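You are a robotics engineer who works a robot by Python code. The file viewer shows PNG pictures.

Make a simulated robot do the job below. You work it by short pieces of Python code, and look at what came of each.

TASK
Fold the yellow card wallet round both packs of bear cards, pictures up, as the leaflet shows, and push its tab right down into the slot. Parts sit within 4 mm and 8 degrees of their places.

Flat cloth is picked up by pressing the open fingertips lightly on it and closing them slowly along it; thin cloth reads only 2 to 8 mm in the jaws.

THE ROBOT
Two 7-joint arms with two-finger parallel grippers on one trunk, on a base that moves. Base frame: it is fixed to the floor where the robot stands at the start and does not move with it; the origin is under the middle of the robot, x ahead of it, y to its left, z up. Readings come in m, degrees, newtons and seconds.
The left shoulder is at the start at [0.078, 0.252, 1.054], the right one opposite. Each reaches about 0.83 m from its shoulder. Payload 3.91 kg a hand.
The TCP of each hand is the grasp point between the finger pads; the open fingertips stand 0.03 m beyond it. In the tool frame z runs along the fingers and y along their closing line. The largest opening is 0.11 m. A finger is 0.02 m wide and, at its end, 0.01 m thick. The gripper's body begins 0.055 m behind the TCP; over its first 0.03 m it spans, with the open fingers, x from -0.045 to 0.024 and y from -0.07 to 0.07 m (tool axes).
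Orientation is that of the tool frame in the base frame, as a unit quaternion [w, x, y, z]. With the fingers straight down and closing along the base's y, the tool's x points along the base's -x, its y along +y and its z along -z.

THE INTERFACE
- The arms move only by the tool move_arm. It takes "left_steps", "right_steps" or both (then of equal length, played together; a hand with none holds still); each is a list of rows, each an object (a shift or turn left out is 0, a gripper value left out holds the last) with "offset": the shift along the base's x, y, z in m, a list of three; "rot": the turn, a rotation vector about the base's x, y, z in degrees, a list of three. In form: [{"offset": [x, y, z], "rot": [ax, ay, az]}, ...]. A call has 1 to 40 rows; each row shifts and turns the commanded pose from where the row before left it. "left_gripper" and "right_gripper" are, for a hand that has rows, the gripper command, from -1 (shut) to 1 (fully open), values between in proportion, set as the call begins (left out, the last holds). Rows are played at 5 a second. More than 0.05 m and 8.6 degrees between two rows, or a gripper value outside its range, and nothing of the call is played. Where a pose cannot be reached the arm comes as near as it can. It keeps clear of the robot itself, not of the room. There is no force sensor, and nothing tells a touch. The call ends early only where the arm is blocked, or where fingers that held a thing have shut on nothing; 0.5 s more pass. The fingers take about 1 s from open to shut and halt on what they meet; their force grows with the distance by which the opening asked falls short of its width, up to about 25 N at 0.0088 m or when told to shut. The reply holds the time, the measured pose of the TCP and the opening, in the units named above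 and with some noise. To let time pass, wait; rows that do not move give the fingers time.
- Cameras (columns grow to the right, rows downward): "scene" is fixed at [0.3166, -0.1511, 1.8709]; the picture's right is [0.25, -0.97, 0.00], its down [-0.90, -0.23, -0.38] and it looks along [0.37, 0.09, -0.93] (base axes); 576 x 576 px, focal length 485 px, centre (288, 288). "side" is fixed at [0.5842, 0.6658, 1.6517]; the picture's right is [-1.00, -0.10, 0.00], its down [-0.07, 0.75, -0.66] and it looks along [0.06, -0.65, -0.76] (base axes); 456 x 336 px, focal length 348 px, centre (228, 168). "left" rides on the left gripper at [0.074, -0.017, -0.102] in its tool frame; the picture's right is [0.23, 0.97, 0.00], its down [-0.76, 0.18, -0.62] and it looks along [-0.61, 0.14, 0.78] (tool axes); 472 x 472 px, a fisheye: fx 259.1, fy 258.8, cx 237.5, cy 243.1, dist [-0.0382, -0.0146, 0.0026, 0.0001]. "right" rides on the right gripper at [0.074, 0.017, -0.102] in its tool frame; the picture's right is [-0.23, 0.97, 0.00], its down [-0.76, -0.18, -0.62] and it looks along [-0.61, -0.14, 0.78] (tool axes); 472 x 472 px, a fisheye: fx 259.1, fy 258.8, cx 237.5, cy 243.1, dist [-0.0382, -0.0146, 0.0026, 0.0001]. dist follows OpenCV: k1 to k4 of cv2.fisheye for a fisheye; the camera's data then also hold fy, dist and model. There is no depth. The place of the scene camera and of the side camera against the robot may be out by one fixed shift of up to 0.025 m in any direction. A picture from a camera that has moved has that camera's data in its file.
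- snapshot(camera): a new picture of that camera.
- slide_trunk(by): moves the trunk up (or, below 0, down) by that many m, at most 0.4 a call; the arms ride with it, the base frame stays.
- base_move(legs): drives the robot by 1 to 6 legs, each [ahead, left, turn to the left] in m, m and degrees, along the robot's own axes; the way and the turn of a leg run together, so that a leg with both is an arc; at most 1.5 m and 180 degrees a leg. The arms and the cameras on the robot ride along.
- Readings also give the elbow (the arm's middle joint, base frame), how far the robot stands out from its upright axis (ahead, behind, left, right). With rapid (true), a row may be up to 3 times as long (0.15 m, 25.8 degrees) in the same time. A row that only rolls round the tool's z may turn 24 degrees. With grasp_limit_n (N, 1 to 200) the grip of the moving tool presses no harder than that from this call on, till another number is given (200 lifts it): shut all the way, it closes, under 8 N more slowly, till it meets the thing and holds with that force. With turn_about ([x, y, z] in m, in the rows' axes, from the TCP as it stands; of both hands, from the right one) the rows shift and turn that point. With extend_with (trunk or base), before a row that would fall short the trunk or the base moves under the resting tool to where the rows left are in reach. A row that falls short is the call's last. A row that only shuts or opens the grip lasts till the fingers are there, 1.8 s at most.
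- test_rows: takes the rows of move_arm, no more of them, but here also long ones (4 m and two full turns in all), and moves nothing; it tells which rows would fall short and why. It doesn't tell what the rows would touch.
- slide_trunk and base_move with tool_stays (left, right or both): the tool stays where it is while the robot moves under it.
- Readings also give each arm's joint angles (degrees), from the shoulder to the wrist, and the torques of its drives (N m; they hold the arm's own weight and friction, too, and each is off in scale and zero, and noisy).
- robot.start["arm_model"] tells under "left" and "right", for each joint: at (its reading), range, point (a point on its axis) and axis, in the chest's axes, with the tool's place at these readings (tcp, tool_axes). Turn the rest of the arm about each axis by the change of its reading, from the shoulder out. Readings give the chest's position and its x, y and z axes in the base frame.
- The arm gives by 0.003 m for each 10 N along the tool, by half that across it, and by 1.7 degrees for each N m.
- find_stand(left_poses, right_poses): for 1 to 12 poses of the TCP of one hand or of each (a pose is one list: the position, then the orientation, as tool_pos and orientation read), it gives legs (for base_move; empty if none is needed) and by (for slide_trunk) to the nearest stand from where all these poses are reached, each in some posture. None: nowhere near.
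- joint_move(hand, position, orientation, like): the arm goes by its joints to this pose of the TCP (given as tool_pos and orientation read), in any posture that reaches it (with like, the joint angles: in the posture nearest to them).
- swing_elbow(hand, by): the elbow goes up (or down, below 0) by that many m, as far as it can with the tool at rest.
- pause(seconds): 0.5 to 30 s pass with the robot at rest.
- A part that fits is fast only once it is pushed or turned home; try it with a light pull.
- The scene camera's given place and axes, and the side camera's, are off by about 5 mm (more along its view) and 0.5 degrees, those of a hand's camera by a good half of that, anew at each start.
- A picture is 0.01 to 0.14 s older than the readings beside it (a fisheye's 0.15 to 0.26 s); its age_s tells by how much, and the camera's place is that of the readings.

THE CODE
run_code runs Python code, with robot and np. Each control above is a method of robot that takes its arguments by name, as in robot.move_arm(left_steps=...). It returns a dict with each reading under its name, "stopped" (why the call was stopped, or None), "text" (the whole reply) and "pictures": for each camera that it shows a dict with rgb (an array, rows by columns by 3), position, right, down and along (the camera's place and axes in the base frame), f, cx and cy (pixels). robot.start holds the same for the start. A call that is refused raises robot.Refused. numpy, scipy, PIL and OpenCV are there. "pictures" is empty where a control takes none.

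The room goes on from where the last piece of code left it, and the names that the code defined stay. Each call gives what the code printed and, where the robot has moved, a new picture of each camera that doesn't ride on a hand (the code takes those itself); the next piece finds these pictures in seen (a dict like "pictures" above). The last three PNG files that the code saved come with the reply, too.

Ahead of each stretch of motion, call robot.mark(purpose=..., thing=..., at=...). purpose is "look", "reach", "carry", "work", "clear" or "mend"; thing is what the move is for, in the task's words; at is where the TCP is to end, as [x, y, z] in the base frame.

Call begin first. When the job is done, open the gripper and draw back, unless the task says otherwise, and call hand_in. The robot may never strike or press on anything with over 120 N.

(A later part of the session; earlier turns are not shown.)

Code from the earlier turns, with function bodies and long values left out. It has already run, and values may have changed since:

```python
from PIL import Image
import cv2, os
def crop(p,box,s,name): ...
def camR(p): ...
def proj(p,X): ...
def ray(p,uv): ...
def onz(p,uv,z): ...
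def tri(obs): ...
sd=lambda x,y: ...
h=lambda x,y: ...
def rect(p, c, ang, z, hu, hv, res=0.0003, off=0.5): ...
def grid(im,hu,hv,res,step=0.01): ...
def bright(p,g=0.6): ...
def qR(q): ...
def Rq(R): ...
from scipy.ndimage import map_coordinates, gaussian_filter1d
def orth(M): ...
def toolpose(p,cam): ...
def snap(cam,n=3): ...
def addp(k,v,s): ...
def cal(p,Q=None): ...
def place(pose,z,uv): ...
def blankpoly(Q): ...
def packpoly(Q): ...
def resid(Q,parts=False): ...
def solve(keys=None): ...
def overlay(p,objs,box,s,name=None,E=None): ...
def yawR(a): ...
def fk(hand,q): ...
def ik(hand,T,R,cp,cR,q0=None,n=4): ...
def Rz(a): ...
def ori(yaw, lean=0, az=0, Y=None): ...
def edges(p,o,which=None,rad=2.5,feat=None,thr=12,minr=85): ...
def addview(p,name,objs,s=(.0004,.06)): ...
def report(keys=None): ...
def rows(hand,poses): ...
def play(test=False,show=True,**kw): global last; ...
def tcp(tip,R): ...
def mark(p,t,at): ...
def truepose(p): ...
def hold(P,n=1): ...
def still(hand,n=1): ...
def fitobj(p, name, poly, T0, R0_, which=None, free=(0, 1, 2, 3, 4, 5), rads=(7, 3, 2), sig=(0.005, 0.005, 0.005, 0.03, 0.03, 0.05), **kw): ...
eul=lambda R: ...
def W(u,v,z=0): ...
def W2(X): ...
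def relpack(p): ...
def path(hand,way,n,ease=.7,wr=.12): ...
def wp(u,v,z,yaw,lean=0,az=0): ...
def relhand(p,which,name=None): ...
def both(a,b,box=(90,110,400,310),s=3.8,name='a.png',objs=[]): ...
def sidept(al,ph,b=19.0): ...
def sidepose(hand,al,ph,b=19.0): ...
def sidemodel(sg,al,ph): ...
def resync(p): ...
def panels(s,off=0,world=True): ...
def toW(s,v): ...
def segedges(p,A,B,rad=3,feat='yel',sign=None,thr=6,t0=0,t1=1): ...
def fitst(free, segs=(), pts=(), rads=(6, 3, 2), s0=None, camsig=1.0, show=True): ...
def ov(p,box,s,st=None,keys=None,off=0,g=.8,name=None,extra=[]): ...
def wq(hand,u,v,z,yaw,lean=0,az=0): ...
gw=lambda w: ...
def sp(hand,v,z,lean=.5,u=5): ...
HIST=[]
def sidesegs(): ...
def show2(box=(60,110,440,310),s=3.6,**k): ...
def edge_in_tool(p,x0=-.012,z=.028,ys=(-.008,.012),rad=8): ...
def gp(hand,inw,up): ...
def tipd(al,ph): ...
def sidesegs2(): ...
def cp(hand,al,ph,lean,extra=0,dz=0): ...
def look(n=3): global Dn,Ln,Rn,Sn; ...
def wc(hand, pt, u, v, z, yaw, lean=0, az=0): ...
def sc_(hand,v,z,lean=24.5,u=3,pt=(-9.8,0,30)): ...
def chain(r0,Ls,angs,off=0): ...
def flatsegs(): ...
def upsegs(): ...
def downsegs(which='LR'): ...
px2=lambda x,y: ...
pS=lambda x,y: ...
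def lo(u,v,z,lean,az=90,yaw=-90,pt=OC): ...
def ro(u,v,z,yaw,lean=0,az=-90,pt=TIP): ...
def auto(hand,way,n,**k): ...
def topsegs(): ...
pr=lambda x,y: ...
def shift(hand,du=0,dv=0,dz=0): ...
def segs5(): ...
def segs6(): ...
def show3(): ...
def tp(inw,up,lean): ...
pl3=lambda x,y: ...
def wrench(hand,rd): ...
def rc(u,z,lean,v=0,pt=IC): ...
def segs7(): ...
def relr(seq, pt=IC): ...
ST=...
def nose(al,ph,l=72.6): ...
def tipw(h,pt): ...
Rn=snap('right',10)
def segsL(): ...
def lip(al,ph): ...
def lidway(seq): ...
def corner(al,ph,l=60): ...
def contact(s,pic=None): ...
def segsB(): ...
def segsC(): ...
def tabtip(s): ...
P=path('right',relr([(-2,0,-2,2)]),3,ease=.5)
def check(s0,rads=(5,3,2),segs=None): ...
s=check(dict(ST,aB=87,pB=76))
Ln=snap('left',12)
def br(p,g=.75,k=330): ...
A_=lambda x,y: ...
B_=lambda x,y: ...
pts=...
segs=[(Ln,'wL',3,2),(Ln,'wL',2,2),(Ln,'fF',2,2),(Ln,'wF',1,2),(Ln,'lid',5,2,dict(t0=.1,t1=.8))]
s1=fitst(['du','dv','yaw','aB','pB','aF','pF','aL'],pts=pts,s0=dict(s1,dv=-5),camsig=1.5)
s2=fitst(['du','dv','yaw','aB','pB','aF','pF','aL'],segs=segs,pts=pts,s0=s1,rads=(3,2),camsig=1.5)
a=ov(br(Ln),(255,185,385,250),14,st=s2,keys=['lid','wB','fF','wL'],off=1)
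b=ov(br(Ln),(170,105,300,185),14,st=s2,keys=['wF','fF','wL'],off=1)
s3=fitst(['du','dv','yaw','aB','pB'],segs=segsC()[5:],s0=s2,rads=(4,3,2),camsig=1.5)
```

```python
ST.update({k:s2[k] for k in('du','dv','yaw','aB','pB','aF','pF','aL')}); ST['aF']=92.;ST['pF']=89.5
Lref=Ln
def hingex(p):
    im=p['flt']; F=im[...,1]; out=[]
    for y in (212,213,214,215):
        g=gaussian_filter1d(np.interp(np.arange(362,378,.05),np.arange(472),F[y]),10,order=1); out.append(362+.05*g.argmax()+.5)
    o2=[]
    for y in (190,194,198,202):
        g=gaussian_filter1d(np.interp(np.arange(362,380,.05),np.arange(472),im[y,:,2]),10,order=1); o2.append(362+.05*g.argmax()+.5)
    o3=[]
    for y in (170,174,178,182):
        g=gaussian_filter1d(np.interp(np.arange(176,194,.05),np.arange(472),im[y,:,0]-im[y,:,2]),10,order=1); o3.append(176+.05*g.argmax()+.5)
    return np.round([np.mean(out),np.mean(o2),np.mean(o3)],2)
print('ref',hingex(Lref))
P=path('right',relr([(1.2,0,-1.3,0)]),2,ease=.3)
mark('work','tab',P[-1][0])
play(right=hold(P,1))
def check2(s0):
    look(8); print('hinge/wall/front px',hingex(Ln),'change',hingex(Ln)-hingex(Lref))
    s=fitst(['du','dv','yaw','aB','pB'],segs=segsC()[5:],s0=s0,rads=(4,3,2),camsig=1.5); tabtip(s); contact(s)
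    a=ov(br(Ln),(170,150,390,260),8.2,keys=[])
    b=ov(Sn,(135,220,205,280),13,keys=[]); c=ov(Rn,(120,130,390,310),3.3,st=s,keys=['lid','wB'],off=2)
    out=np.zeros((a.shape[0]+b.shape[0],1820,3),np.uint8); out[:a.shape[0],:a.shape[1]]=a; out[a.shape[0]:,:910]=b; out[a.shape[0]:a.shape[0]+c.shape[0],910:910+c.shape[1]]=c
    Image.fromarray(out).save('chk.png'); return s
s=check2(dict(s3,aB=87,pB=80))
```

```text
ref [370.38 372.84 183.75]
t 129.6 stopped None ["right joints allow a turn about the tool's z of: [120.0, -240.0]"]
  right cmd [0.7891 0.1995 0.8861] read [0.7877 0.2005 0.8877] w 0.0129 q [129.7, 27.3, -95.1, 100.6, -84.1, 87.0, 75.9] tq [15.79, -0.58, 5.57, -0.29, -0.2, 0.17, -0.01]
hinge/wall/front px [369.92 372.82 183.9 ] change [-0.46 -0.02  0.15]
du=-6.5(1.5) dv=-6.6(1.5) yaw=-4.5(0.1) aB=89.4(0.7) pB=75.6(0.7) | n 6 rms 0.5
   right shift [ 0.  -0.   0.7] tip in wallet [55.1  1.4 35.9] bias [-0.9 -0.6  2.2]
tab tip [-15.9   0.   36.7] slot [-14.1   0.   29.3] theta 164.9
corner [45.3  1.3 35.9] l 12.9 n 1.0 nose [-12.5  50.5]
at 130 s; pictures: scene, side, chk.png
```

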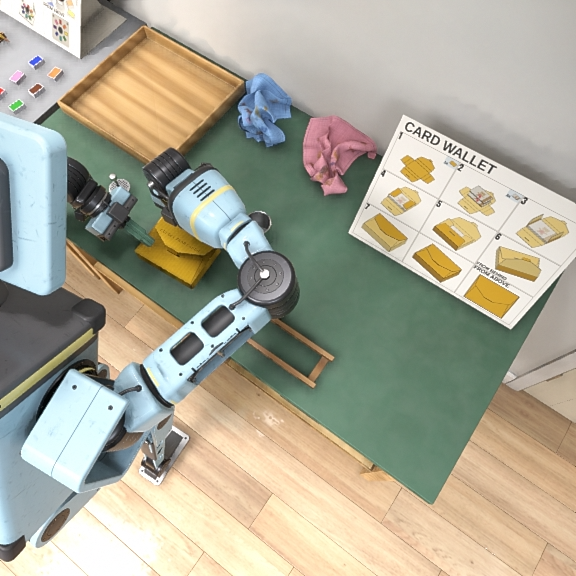

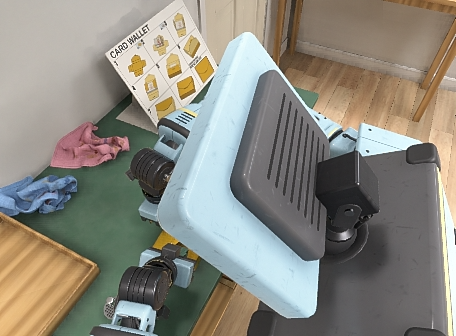

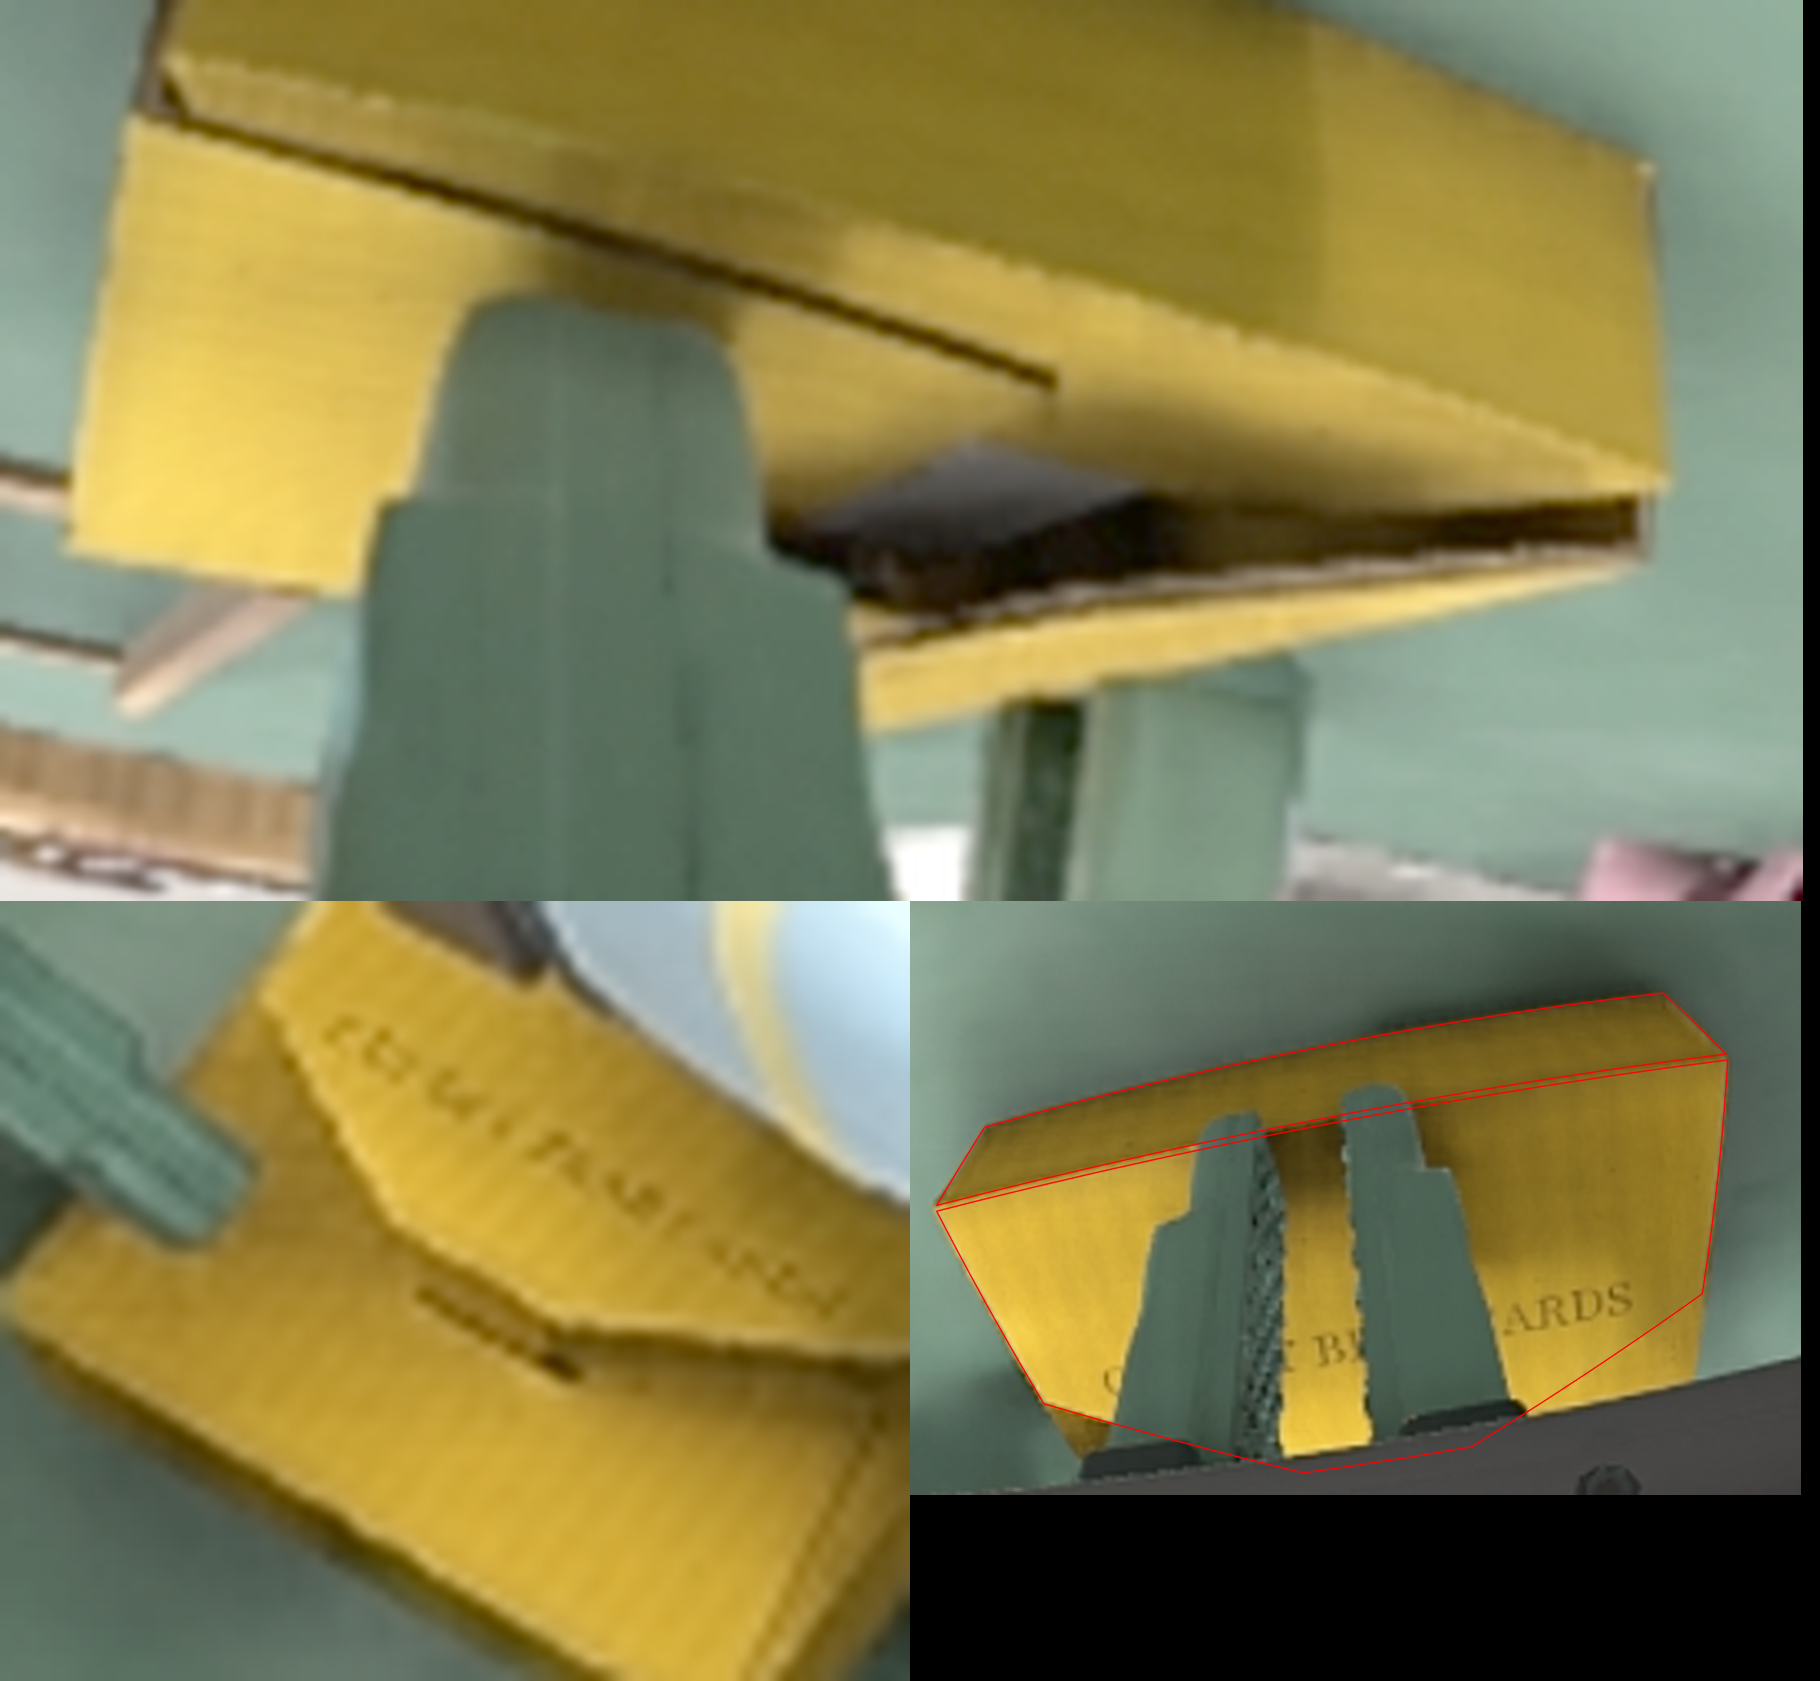

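```python
Sn=snap('scene',12)
def rect(p,s,z=29.3,us=np.arange(-30,5,.1),vs=np.arange(30,-30,-.1)):
    U,V=np.meshgrid(us[::-1],vs,indexing='ij'); X=toW(s,np.c_[U.ravel(),V.ravel(),np.full(U.size,z)]); uv=proj(cal(p),X)-.5
    return np.dstack([map_coordinates(p['flt'][...,c],[uv[:,1],uv[:,0]],order=1).reshape(U.shape) for c in range(3)])
ims=[rect(p,ST) for p in(HIST[-3][2],HIST[-2][2],Sn)]
Image.fromarray(np.clip(np.hstack(ims),0,255).astype(np.uint8)).save('a.png')
us=np.arange(-30,5,.1)[::-1]
for im in ims: print(np.round(im[:,180:330,0].mean(1)[::10][8:30]).astype(int))
print(us[::10][8:30].round(0))
print((W2(np.array(cal(Sn)['position']))*1000-[ST['du'],ST['dv'],0])@Rz(ST['yaw']))
Image.fromarray(np.hstack([cv2.resize(p['rgb'][240:264,160:186].astype(np.uint8),None,fx=24,fy=24,interpolation=cv2.INTER_NEAREST) for p in(HIST[-3][2],HIST[-2][2],Sn)])).save('b.png')
```

```text
[169 168 167 163 155 144 133 121 103  85  81  99 131 160 173 176 177 178 179 180 180 181]
[201 196 183 162 144 136 136 138 139 138 133 130 134 146 156 160 162 163 164 165 167 169]
[195 186 166 143 127 123 124 126 127 123 117 116 129 148 160 165 167 167 168 169 171 172]
[ -3.  -4.  -5.  -6.  -7.  -8.  -9. -10. -11. -12. -13. -14. -15. -16. -17. -18. -19. -20. -21. -22. -23. -24.]
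[-289.8485 -484.0679 1024.766 ]
at 130 s; pictures: a.png, b.png
```

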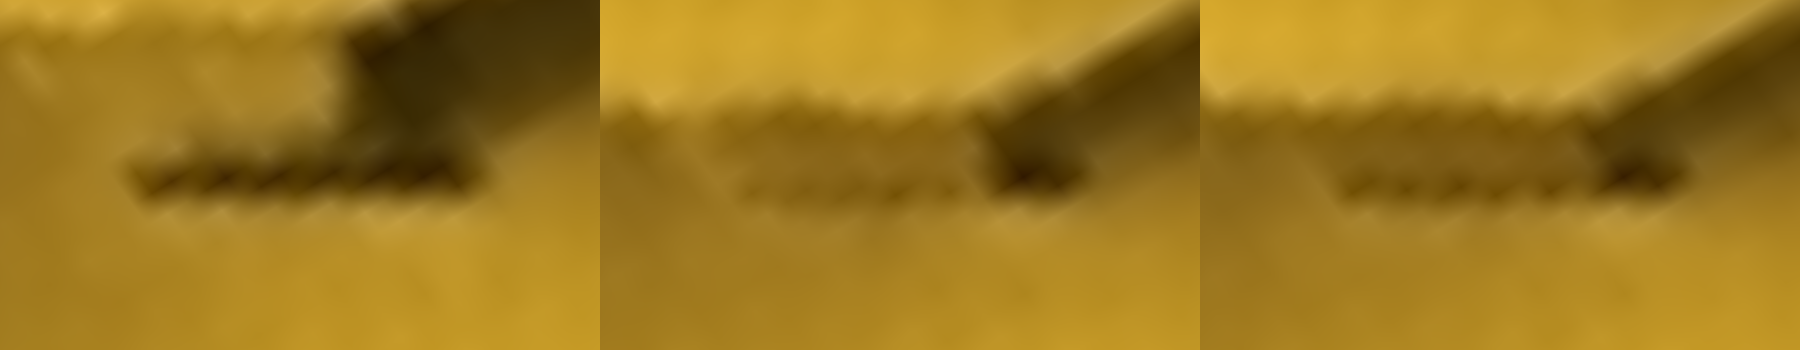

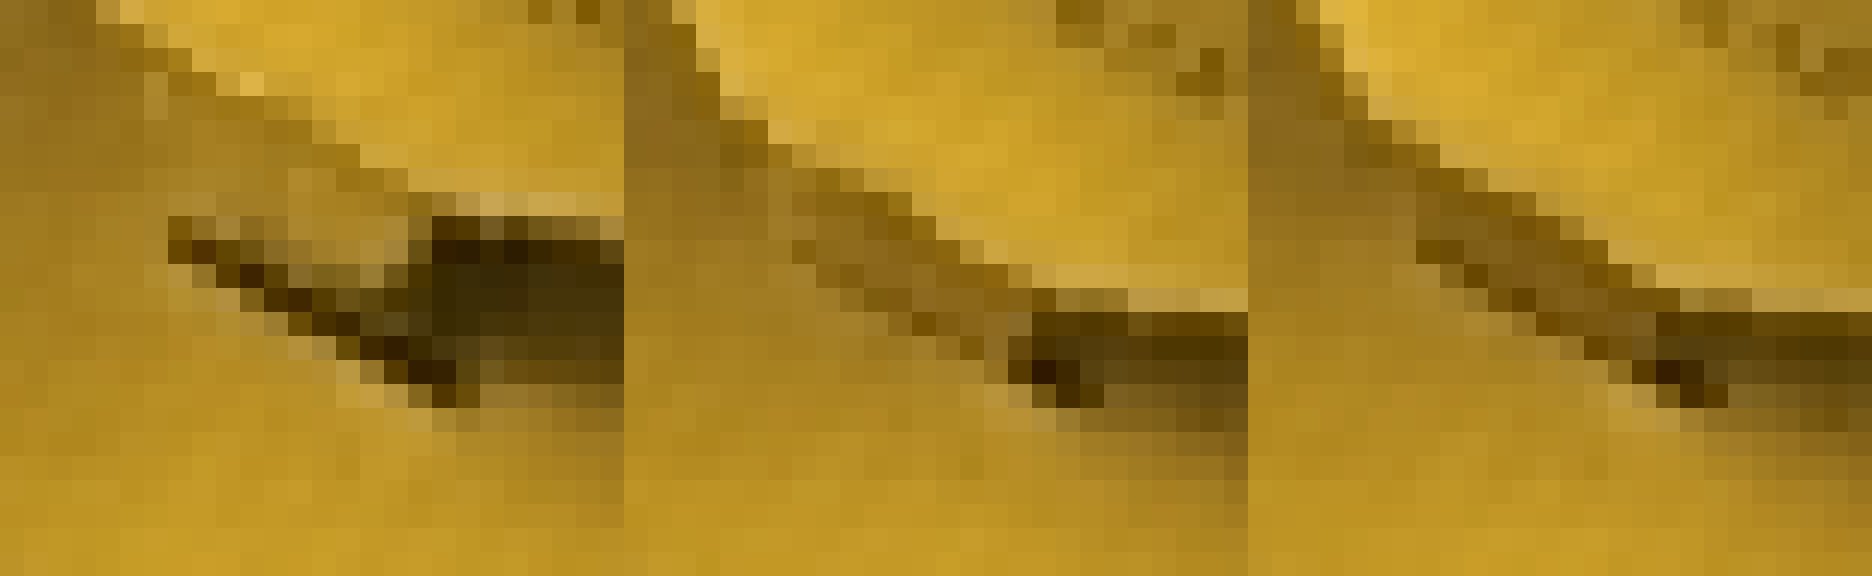

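```python
s=check2(dict(s,aB=87,pB=80))
print({k:v for k,v in Ln.items() if k in('age_s',)})
a=np.hstack([ov(br(p),(345,195,385,230),22,keys=[]) for p in(Lref,Ln)]); Image.fromarray(a).save('a.png')
```

```text
hinge/wall/front px [369.92 372.82 183.9 ] change [-0.46 -0.02  0.15]
du=-6.5(1.5) dv=-6.6(1.5) yaw=-4.5(0.1) aB=89.4(0.7) pB=75.5(0.7) | n 6 rms 0.49
   right shift [ 0.  -0.   0.7] tip in wallet [55.1  1.4 35.9] bias [-0.9 -0.6  2.2]
tab tip [-15.9   0.   36.7] slot [-14.1   0.   29.3] theta 164.9
corner [45.3  1.3 35.9] l 12.9 n 1.0 nose [-12.6  50.5]
{'age_s': 0.206}
at 130 s; pictures: chk.png, a.png
```

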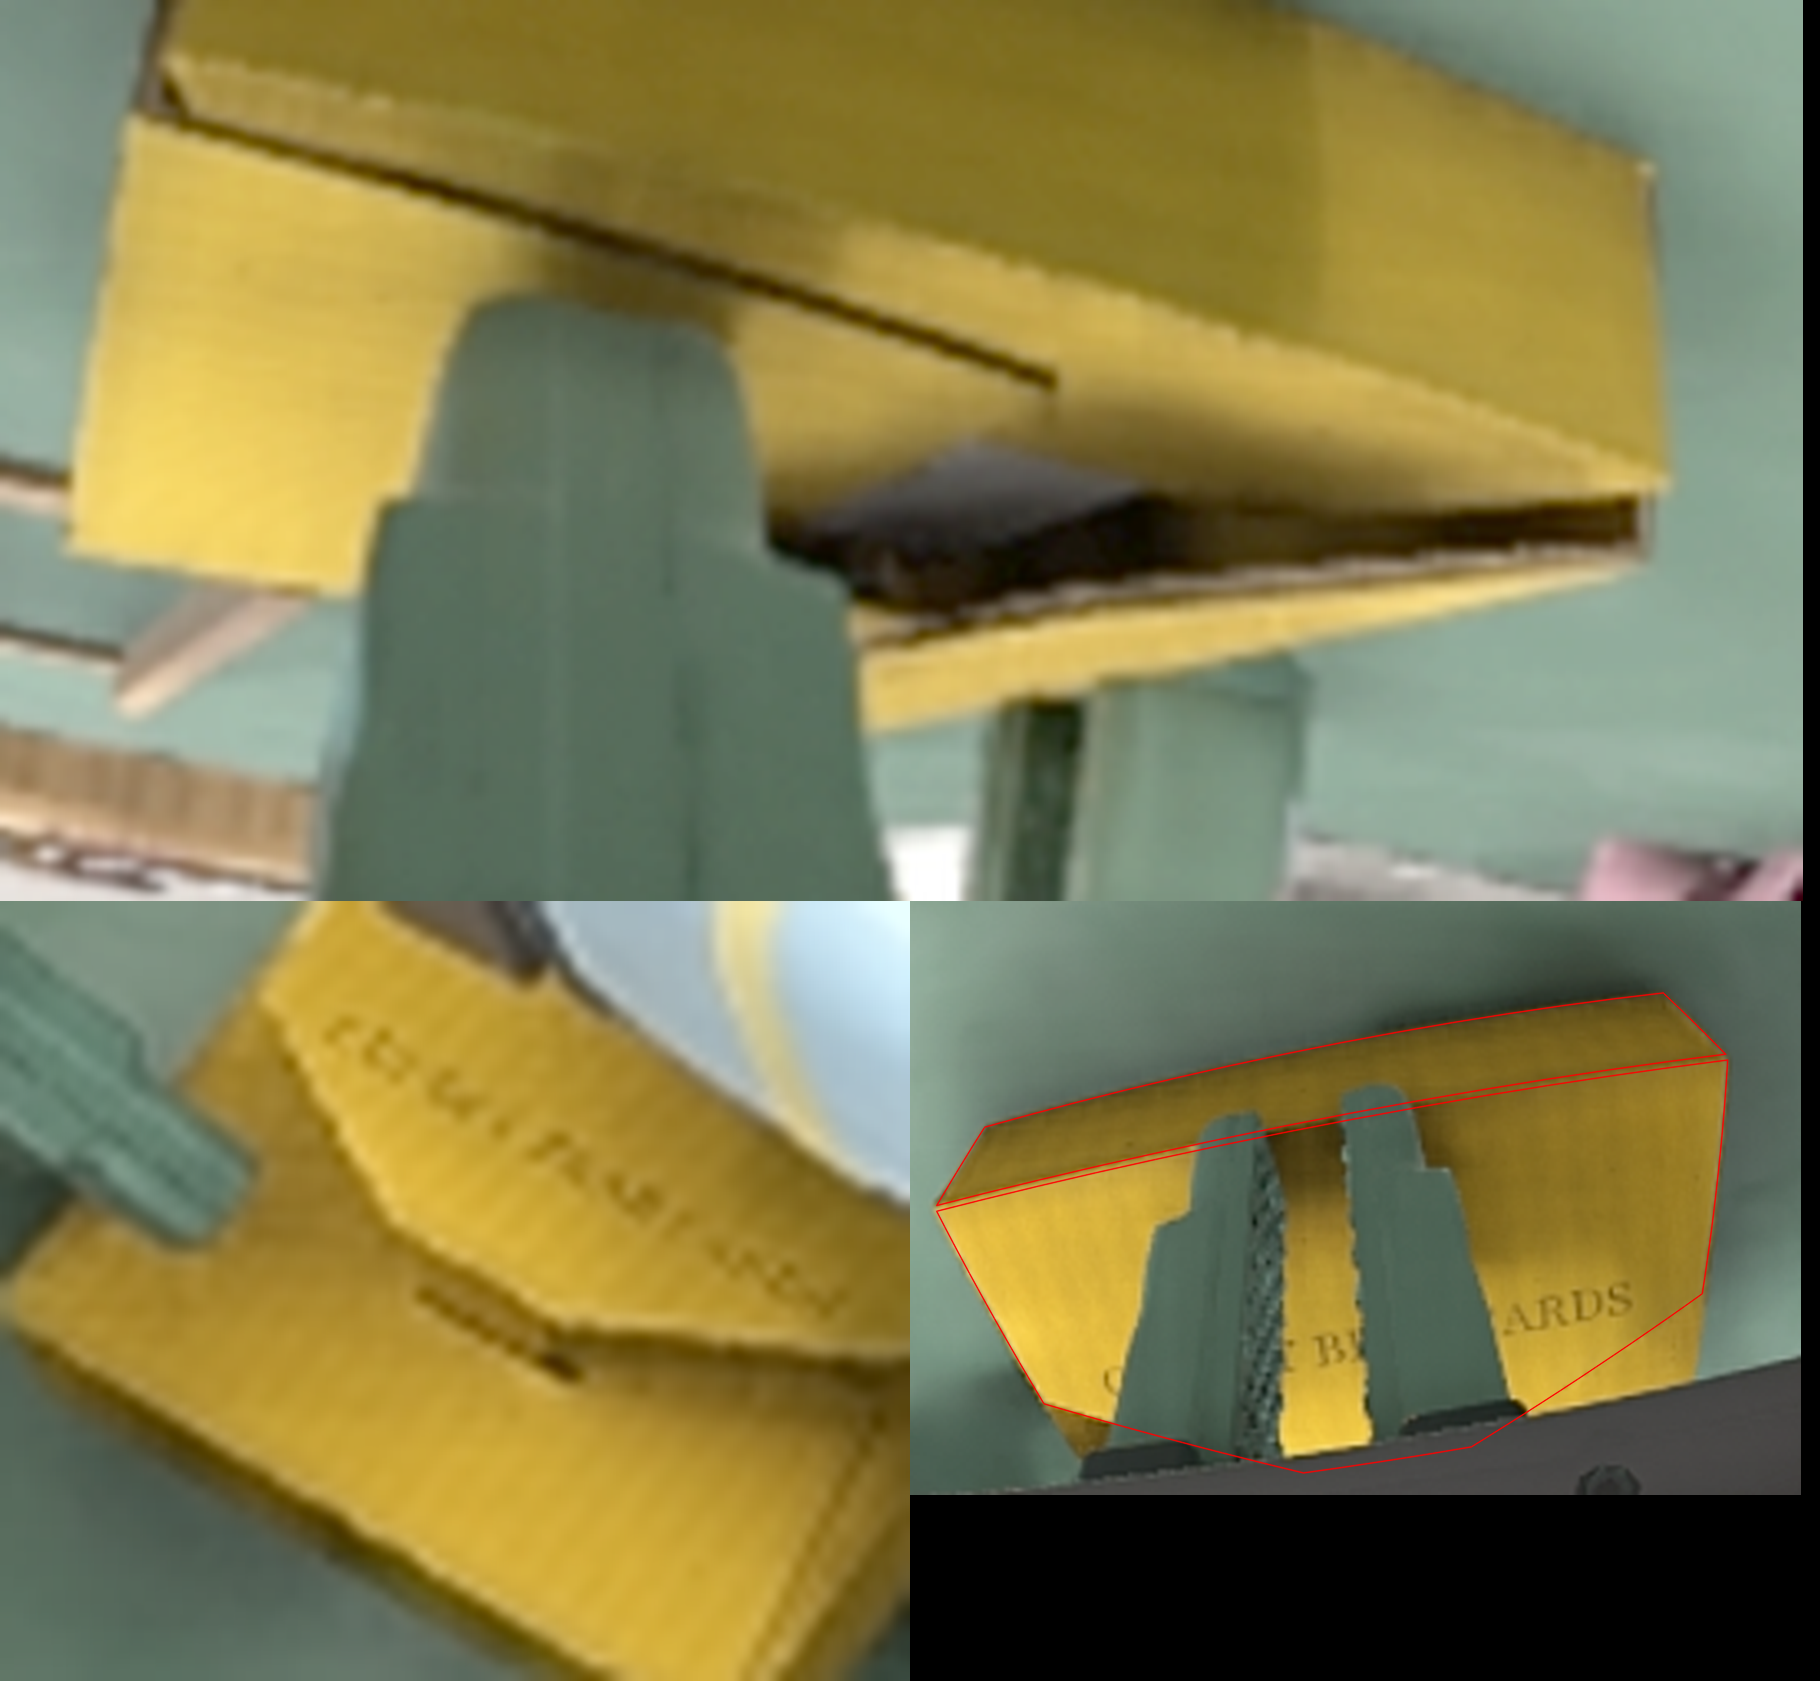

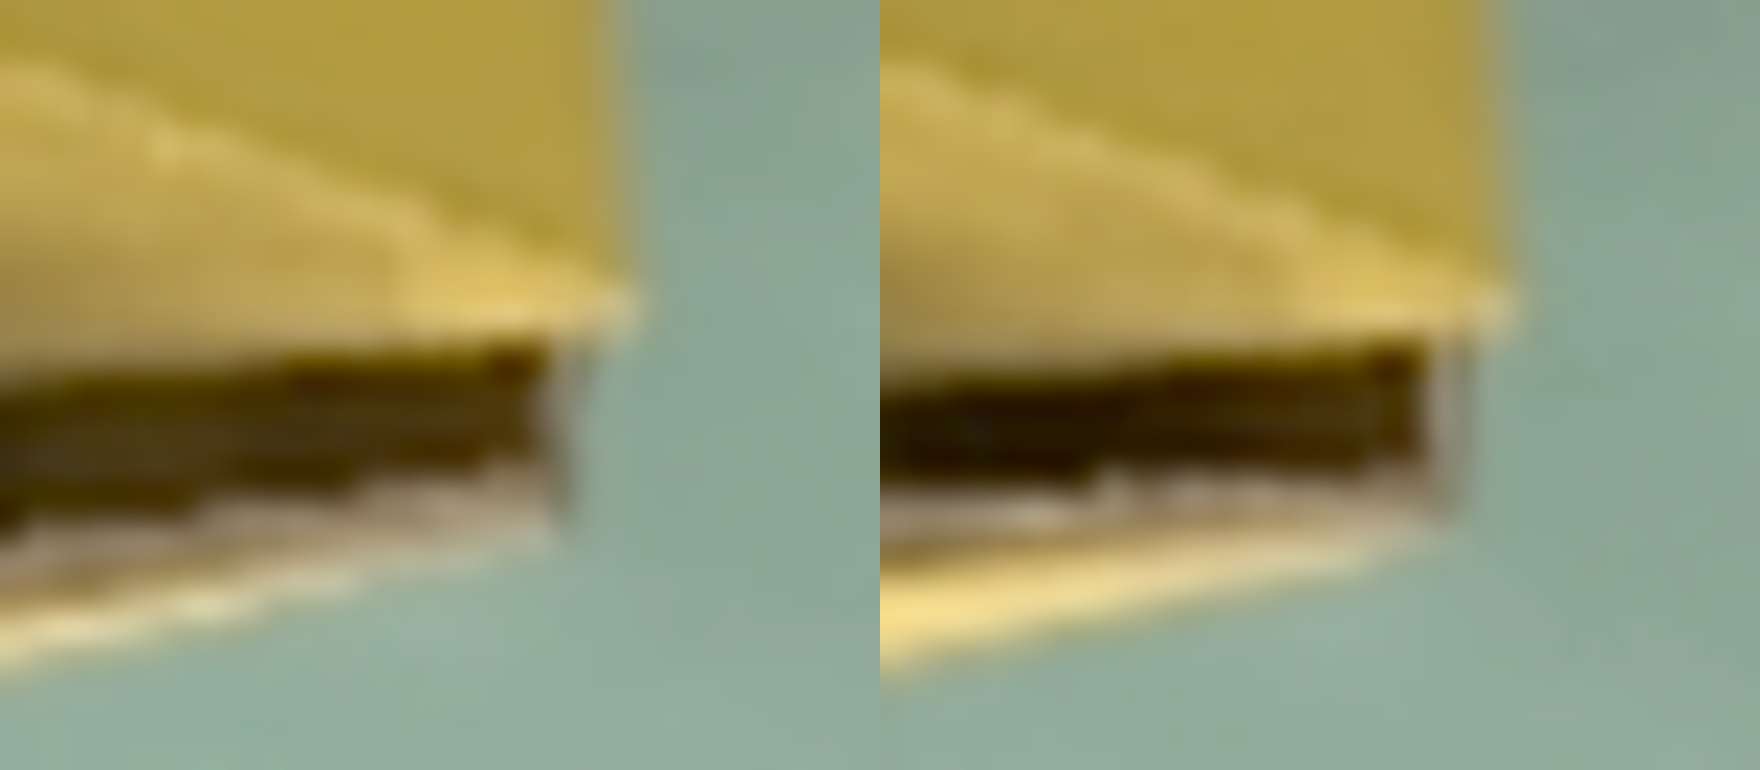

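```python
r=robot.pause(seconds=.5); print(r['clock'],r['right_tool_pos'],r['right_joint torques'])
s=check2(dict(s,aB=87,pB=80))
a=np.hstack([ov(br(p),(345,195,385,230),22,keys=[]) for p in(Lref,Ln)]); Image.fromarray(a).save('a.png')
ims=[rect(p,ST) for p in(HIST[-4][2],HIST[-2][2],Sn)]
Image.fromarray(np.clip(np.hstack(ims),0,255).astype(np.uint8)).save('b.png')
for im in ims: print(np.round(im[:,180:330,0].mean(1)[::10][8:30]).astype(int))
```

```text
130.1 [0.7877, 0.2004, 0.8876] [16.26, -0.37, 5.46, -0.07, -0.25, 0.13, 0.0]
hinge/wall/front px [370.04 372.82 183.88] change [-0.34 -0.02  0.13]
du=-6.8(1.5) dv=-6.6(1.5) yaw=-4.5(0.1) aB=88.8(0.7) pB=76.7(0.7) | n 6 rms 0.61
   right shift [-0.   0.   0.8] tip in wallet [55.5  1.3 35.7] bias [-0.9 -0.6  2. ]
tab tip [-15.6   0.   35.9] slot [-14.1   0.   29.3] theta 165.5
corner [45.7  1.3 35.7] l 12.8 n 0.9 nose [-12.4  49.8]
[201 196 183 162 144 136 136 138 139 138 133 130 134 146 156 160 162 163 164 165 167 169]
[195 186 166 143 127 123 124 127 127 123 117 116 129 148 161 166 167 168 168 169 171 172]
[196 193 180 157 136 125 124 125 125 123 118 118 129 147 160 166 167 167 168 169 170 172]
at 130 s; pictures: scene, side, chk.png, a.png, b.png
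```

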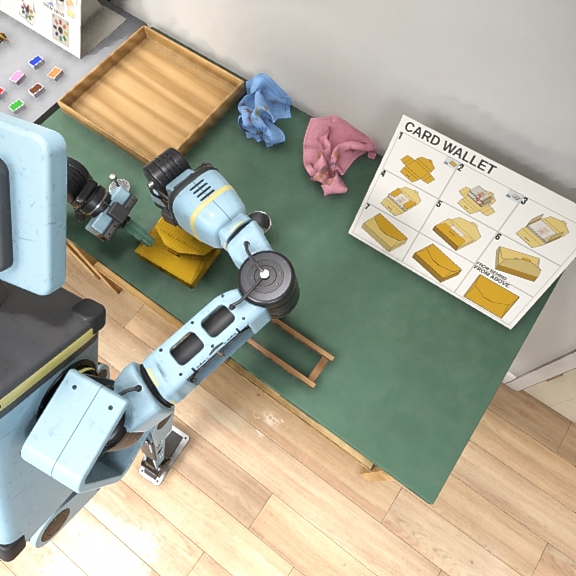

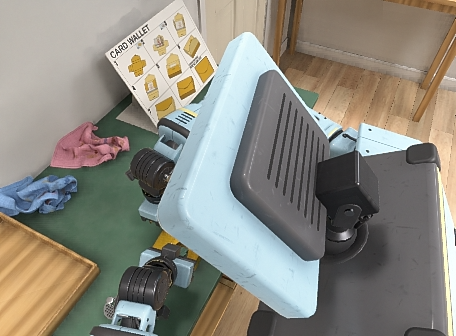

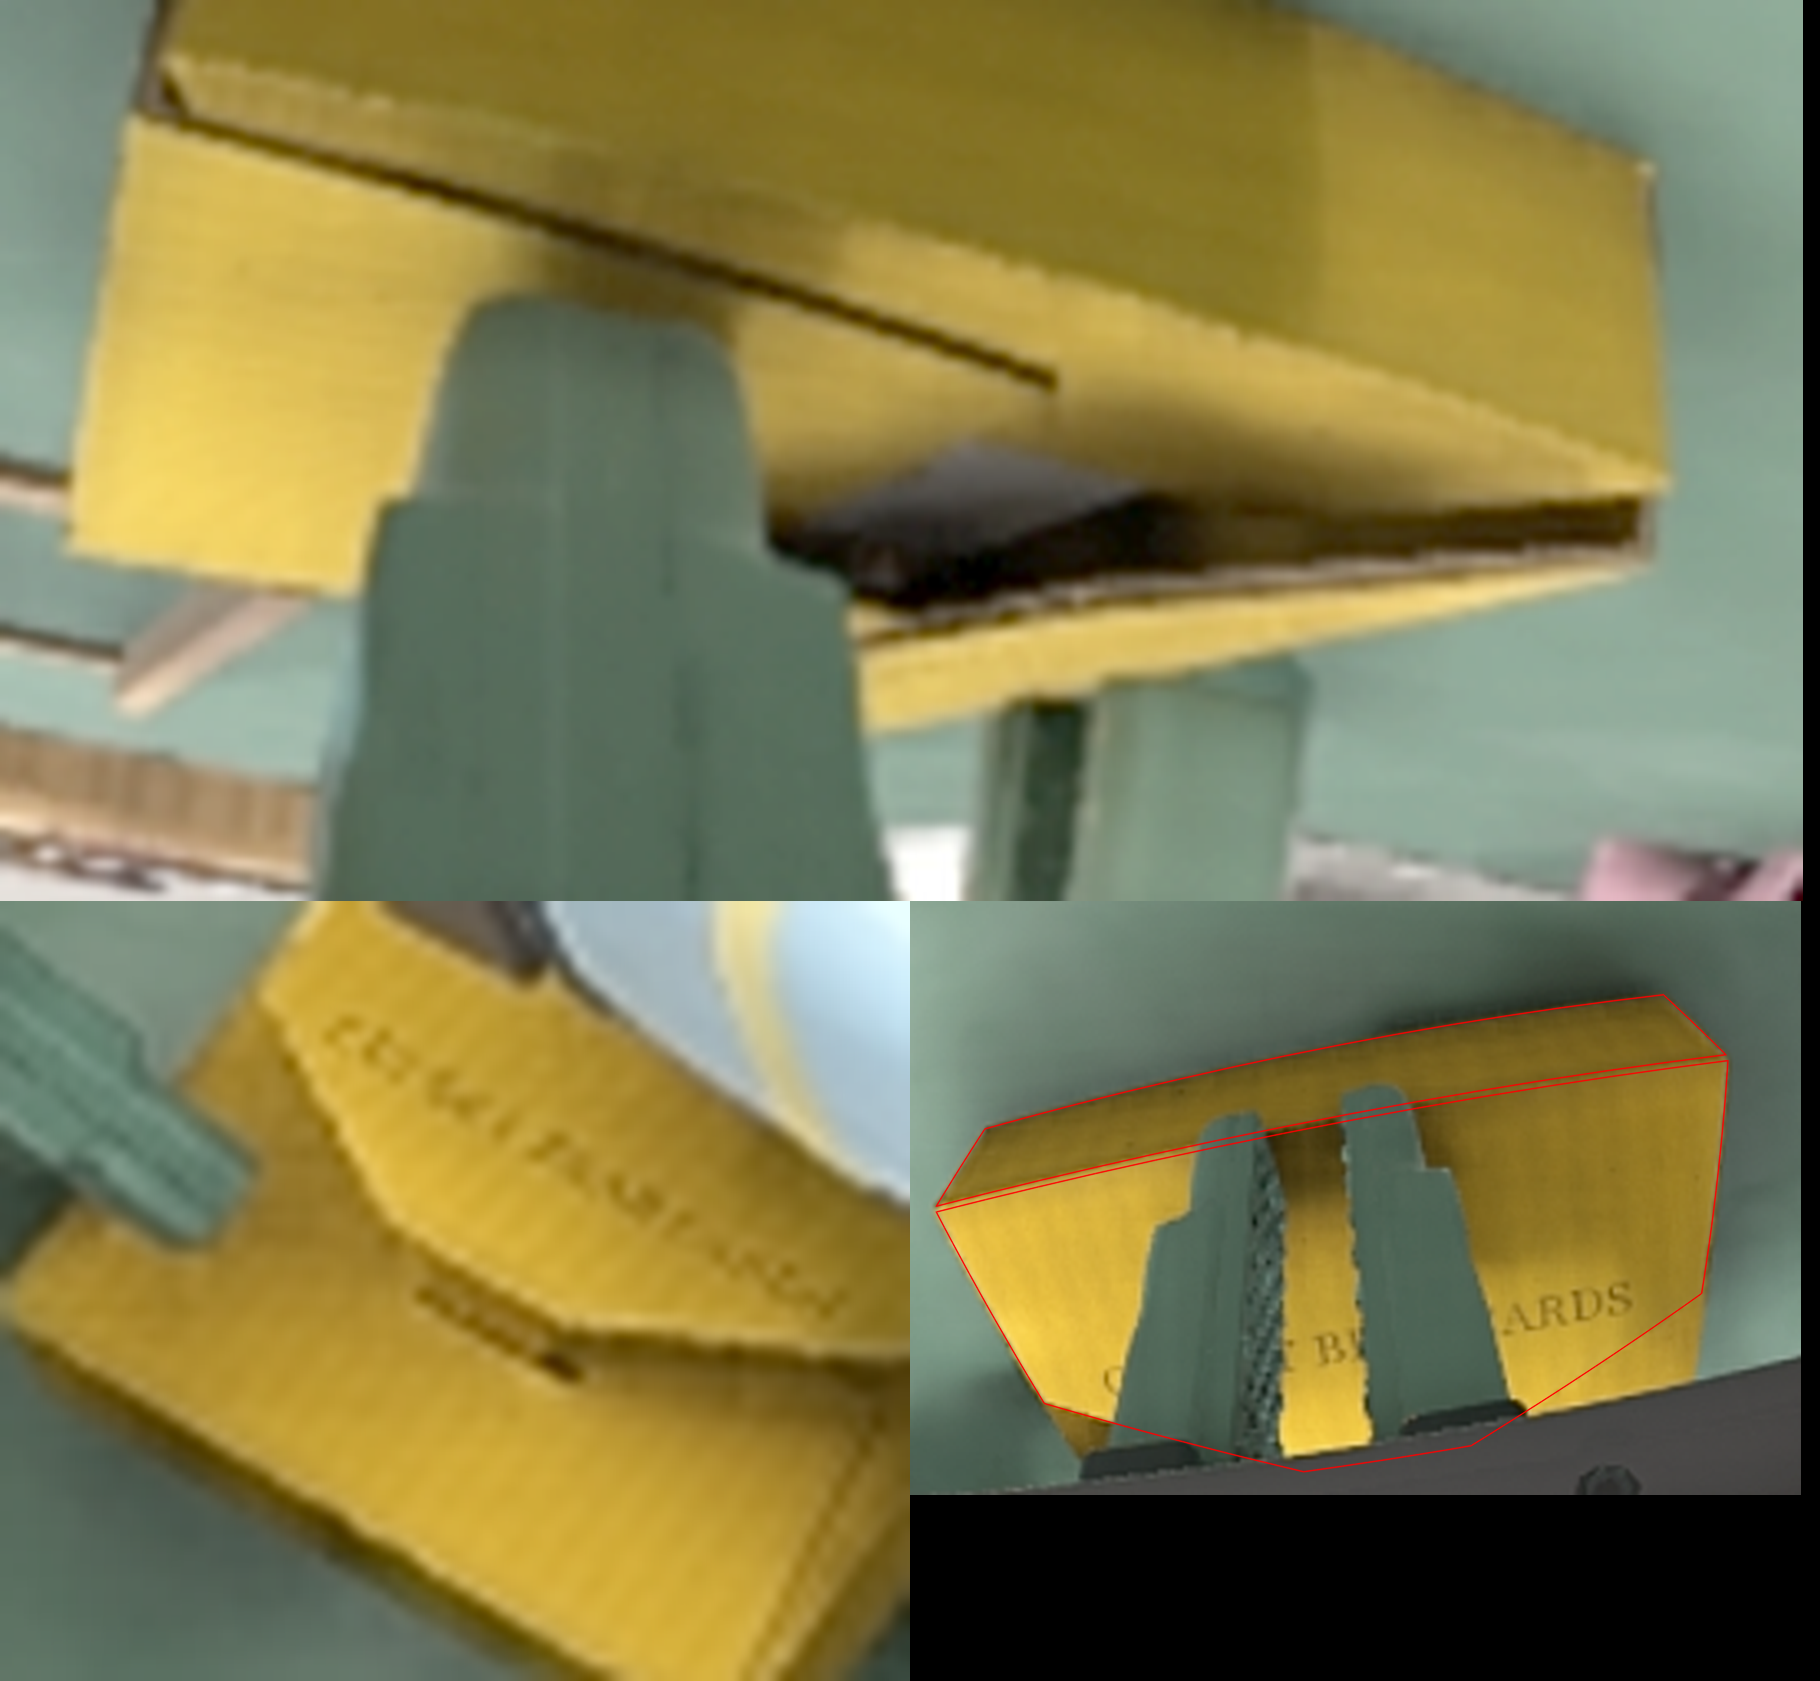

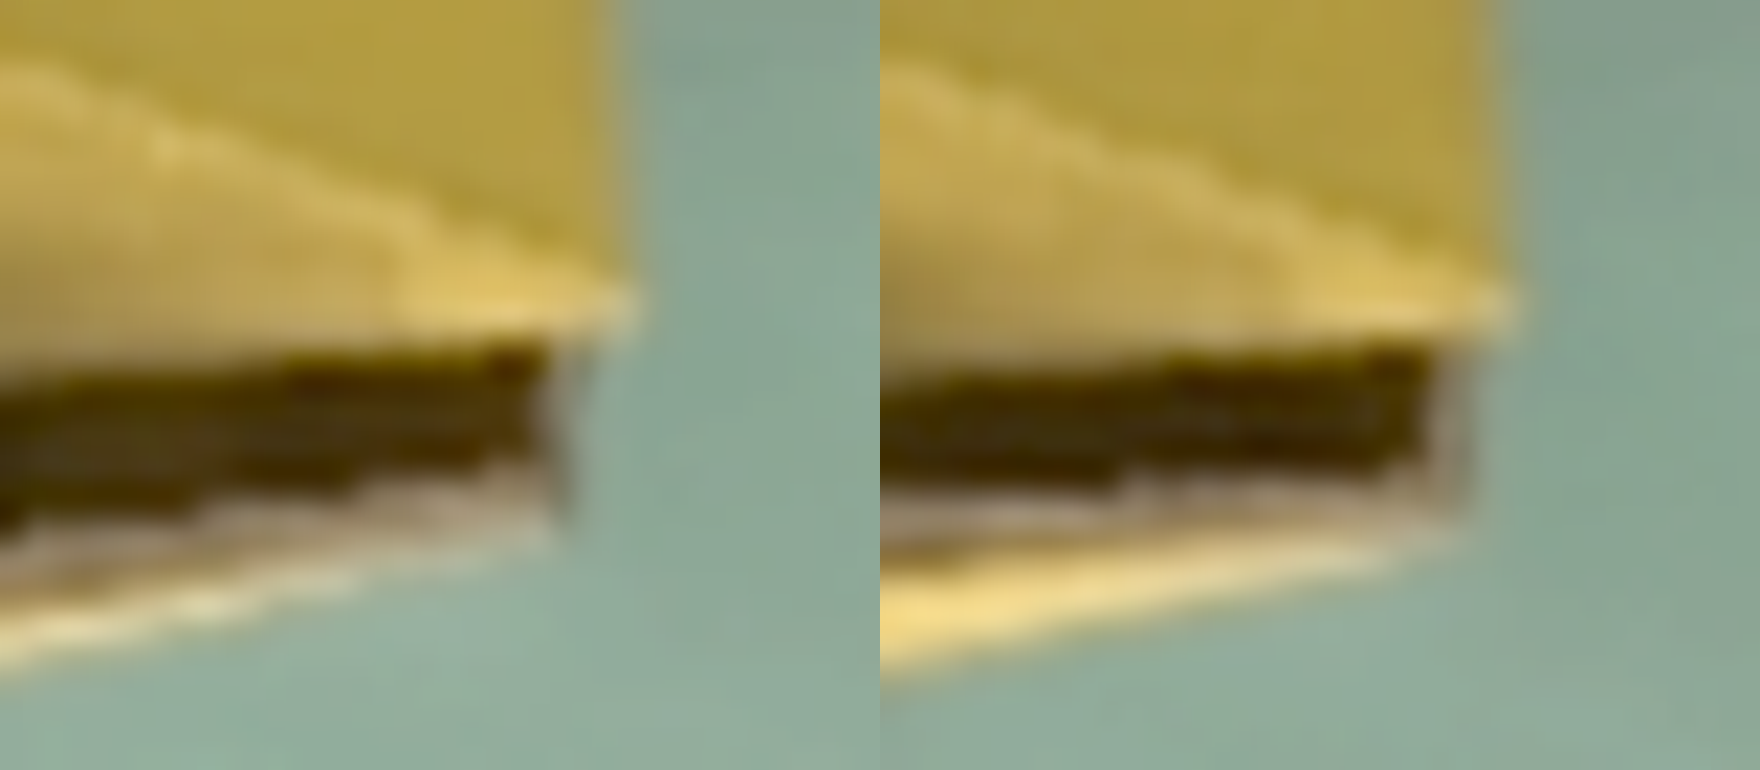

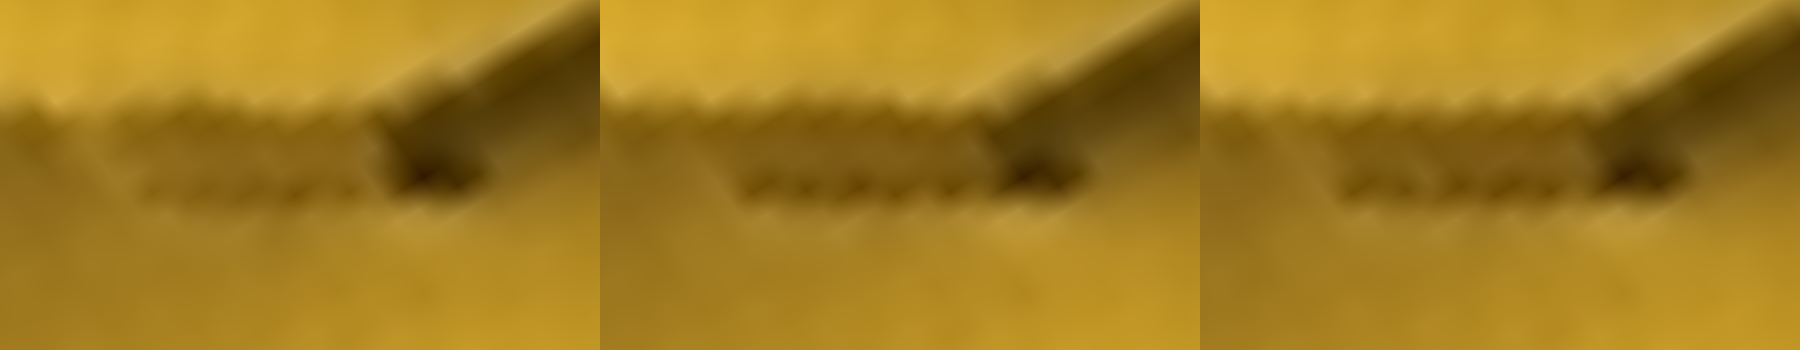

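```python
P=relr([(1.3,0,-.4,0),(1.7,0,-1.2,0),(1.6,0,-2.1,0),(1.5,0,-2.6,0)])
mark('work','tab',P[-1][0])
play(right=hold(P,2))
s=check2(dict(s,aB=86,pB=87))
Image.fromarray(np.clip(rect(Sn,ST),0,255).astype(np.uint8)).save('b.png')
```

```text
t 131.3 stopped None ["right joints allow a turn about the tool's z of: [120.0, -240.0]"]
  right cmd [0.7905 0.199  0.8835] read [0.7894 0.1986 0.8859] w 0.0129 q [129.5, 27.3, -95.2, 100.1, -84.3, 86.8, 75.5] tq [15.97, 0.61, 5.14, 0.13, -0.26, 0.22, 0.02]
hinge/wall/front px [372.86 374.24 183.96] change [2.48 1.4  0.21]
du=-6.4(1.5) dv=-5.1(1.5) yaw=-4.5(0.1) aB=85.0(0.6) pB=92.2(0.6) | n 6 rms 0.51
   right shift [0.  0.  1.1] tip in wallet [57.3  1.2 32.4] bias [-0.1  0.7  1.3]
tab tip [-12.8   0.   20.9] slot [-14.1   0.   29.3] theta 177.2
corner [47.5  1.1 32.4] l 12.5 n 0.3 nose [-12.5  35.1]
at 131 s; pictures: scene, side, chk.png, b.png
```

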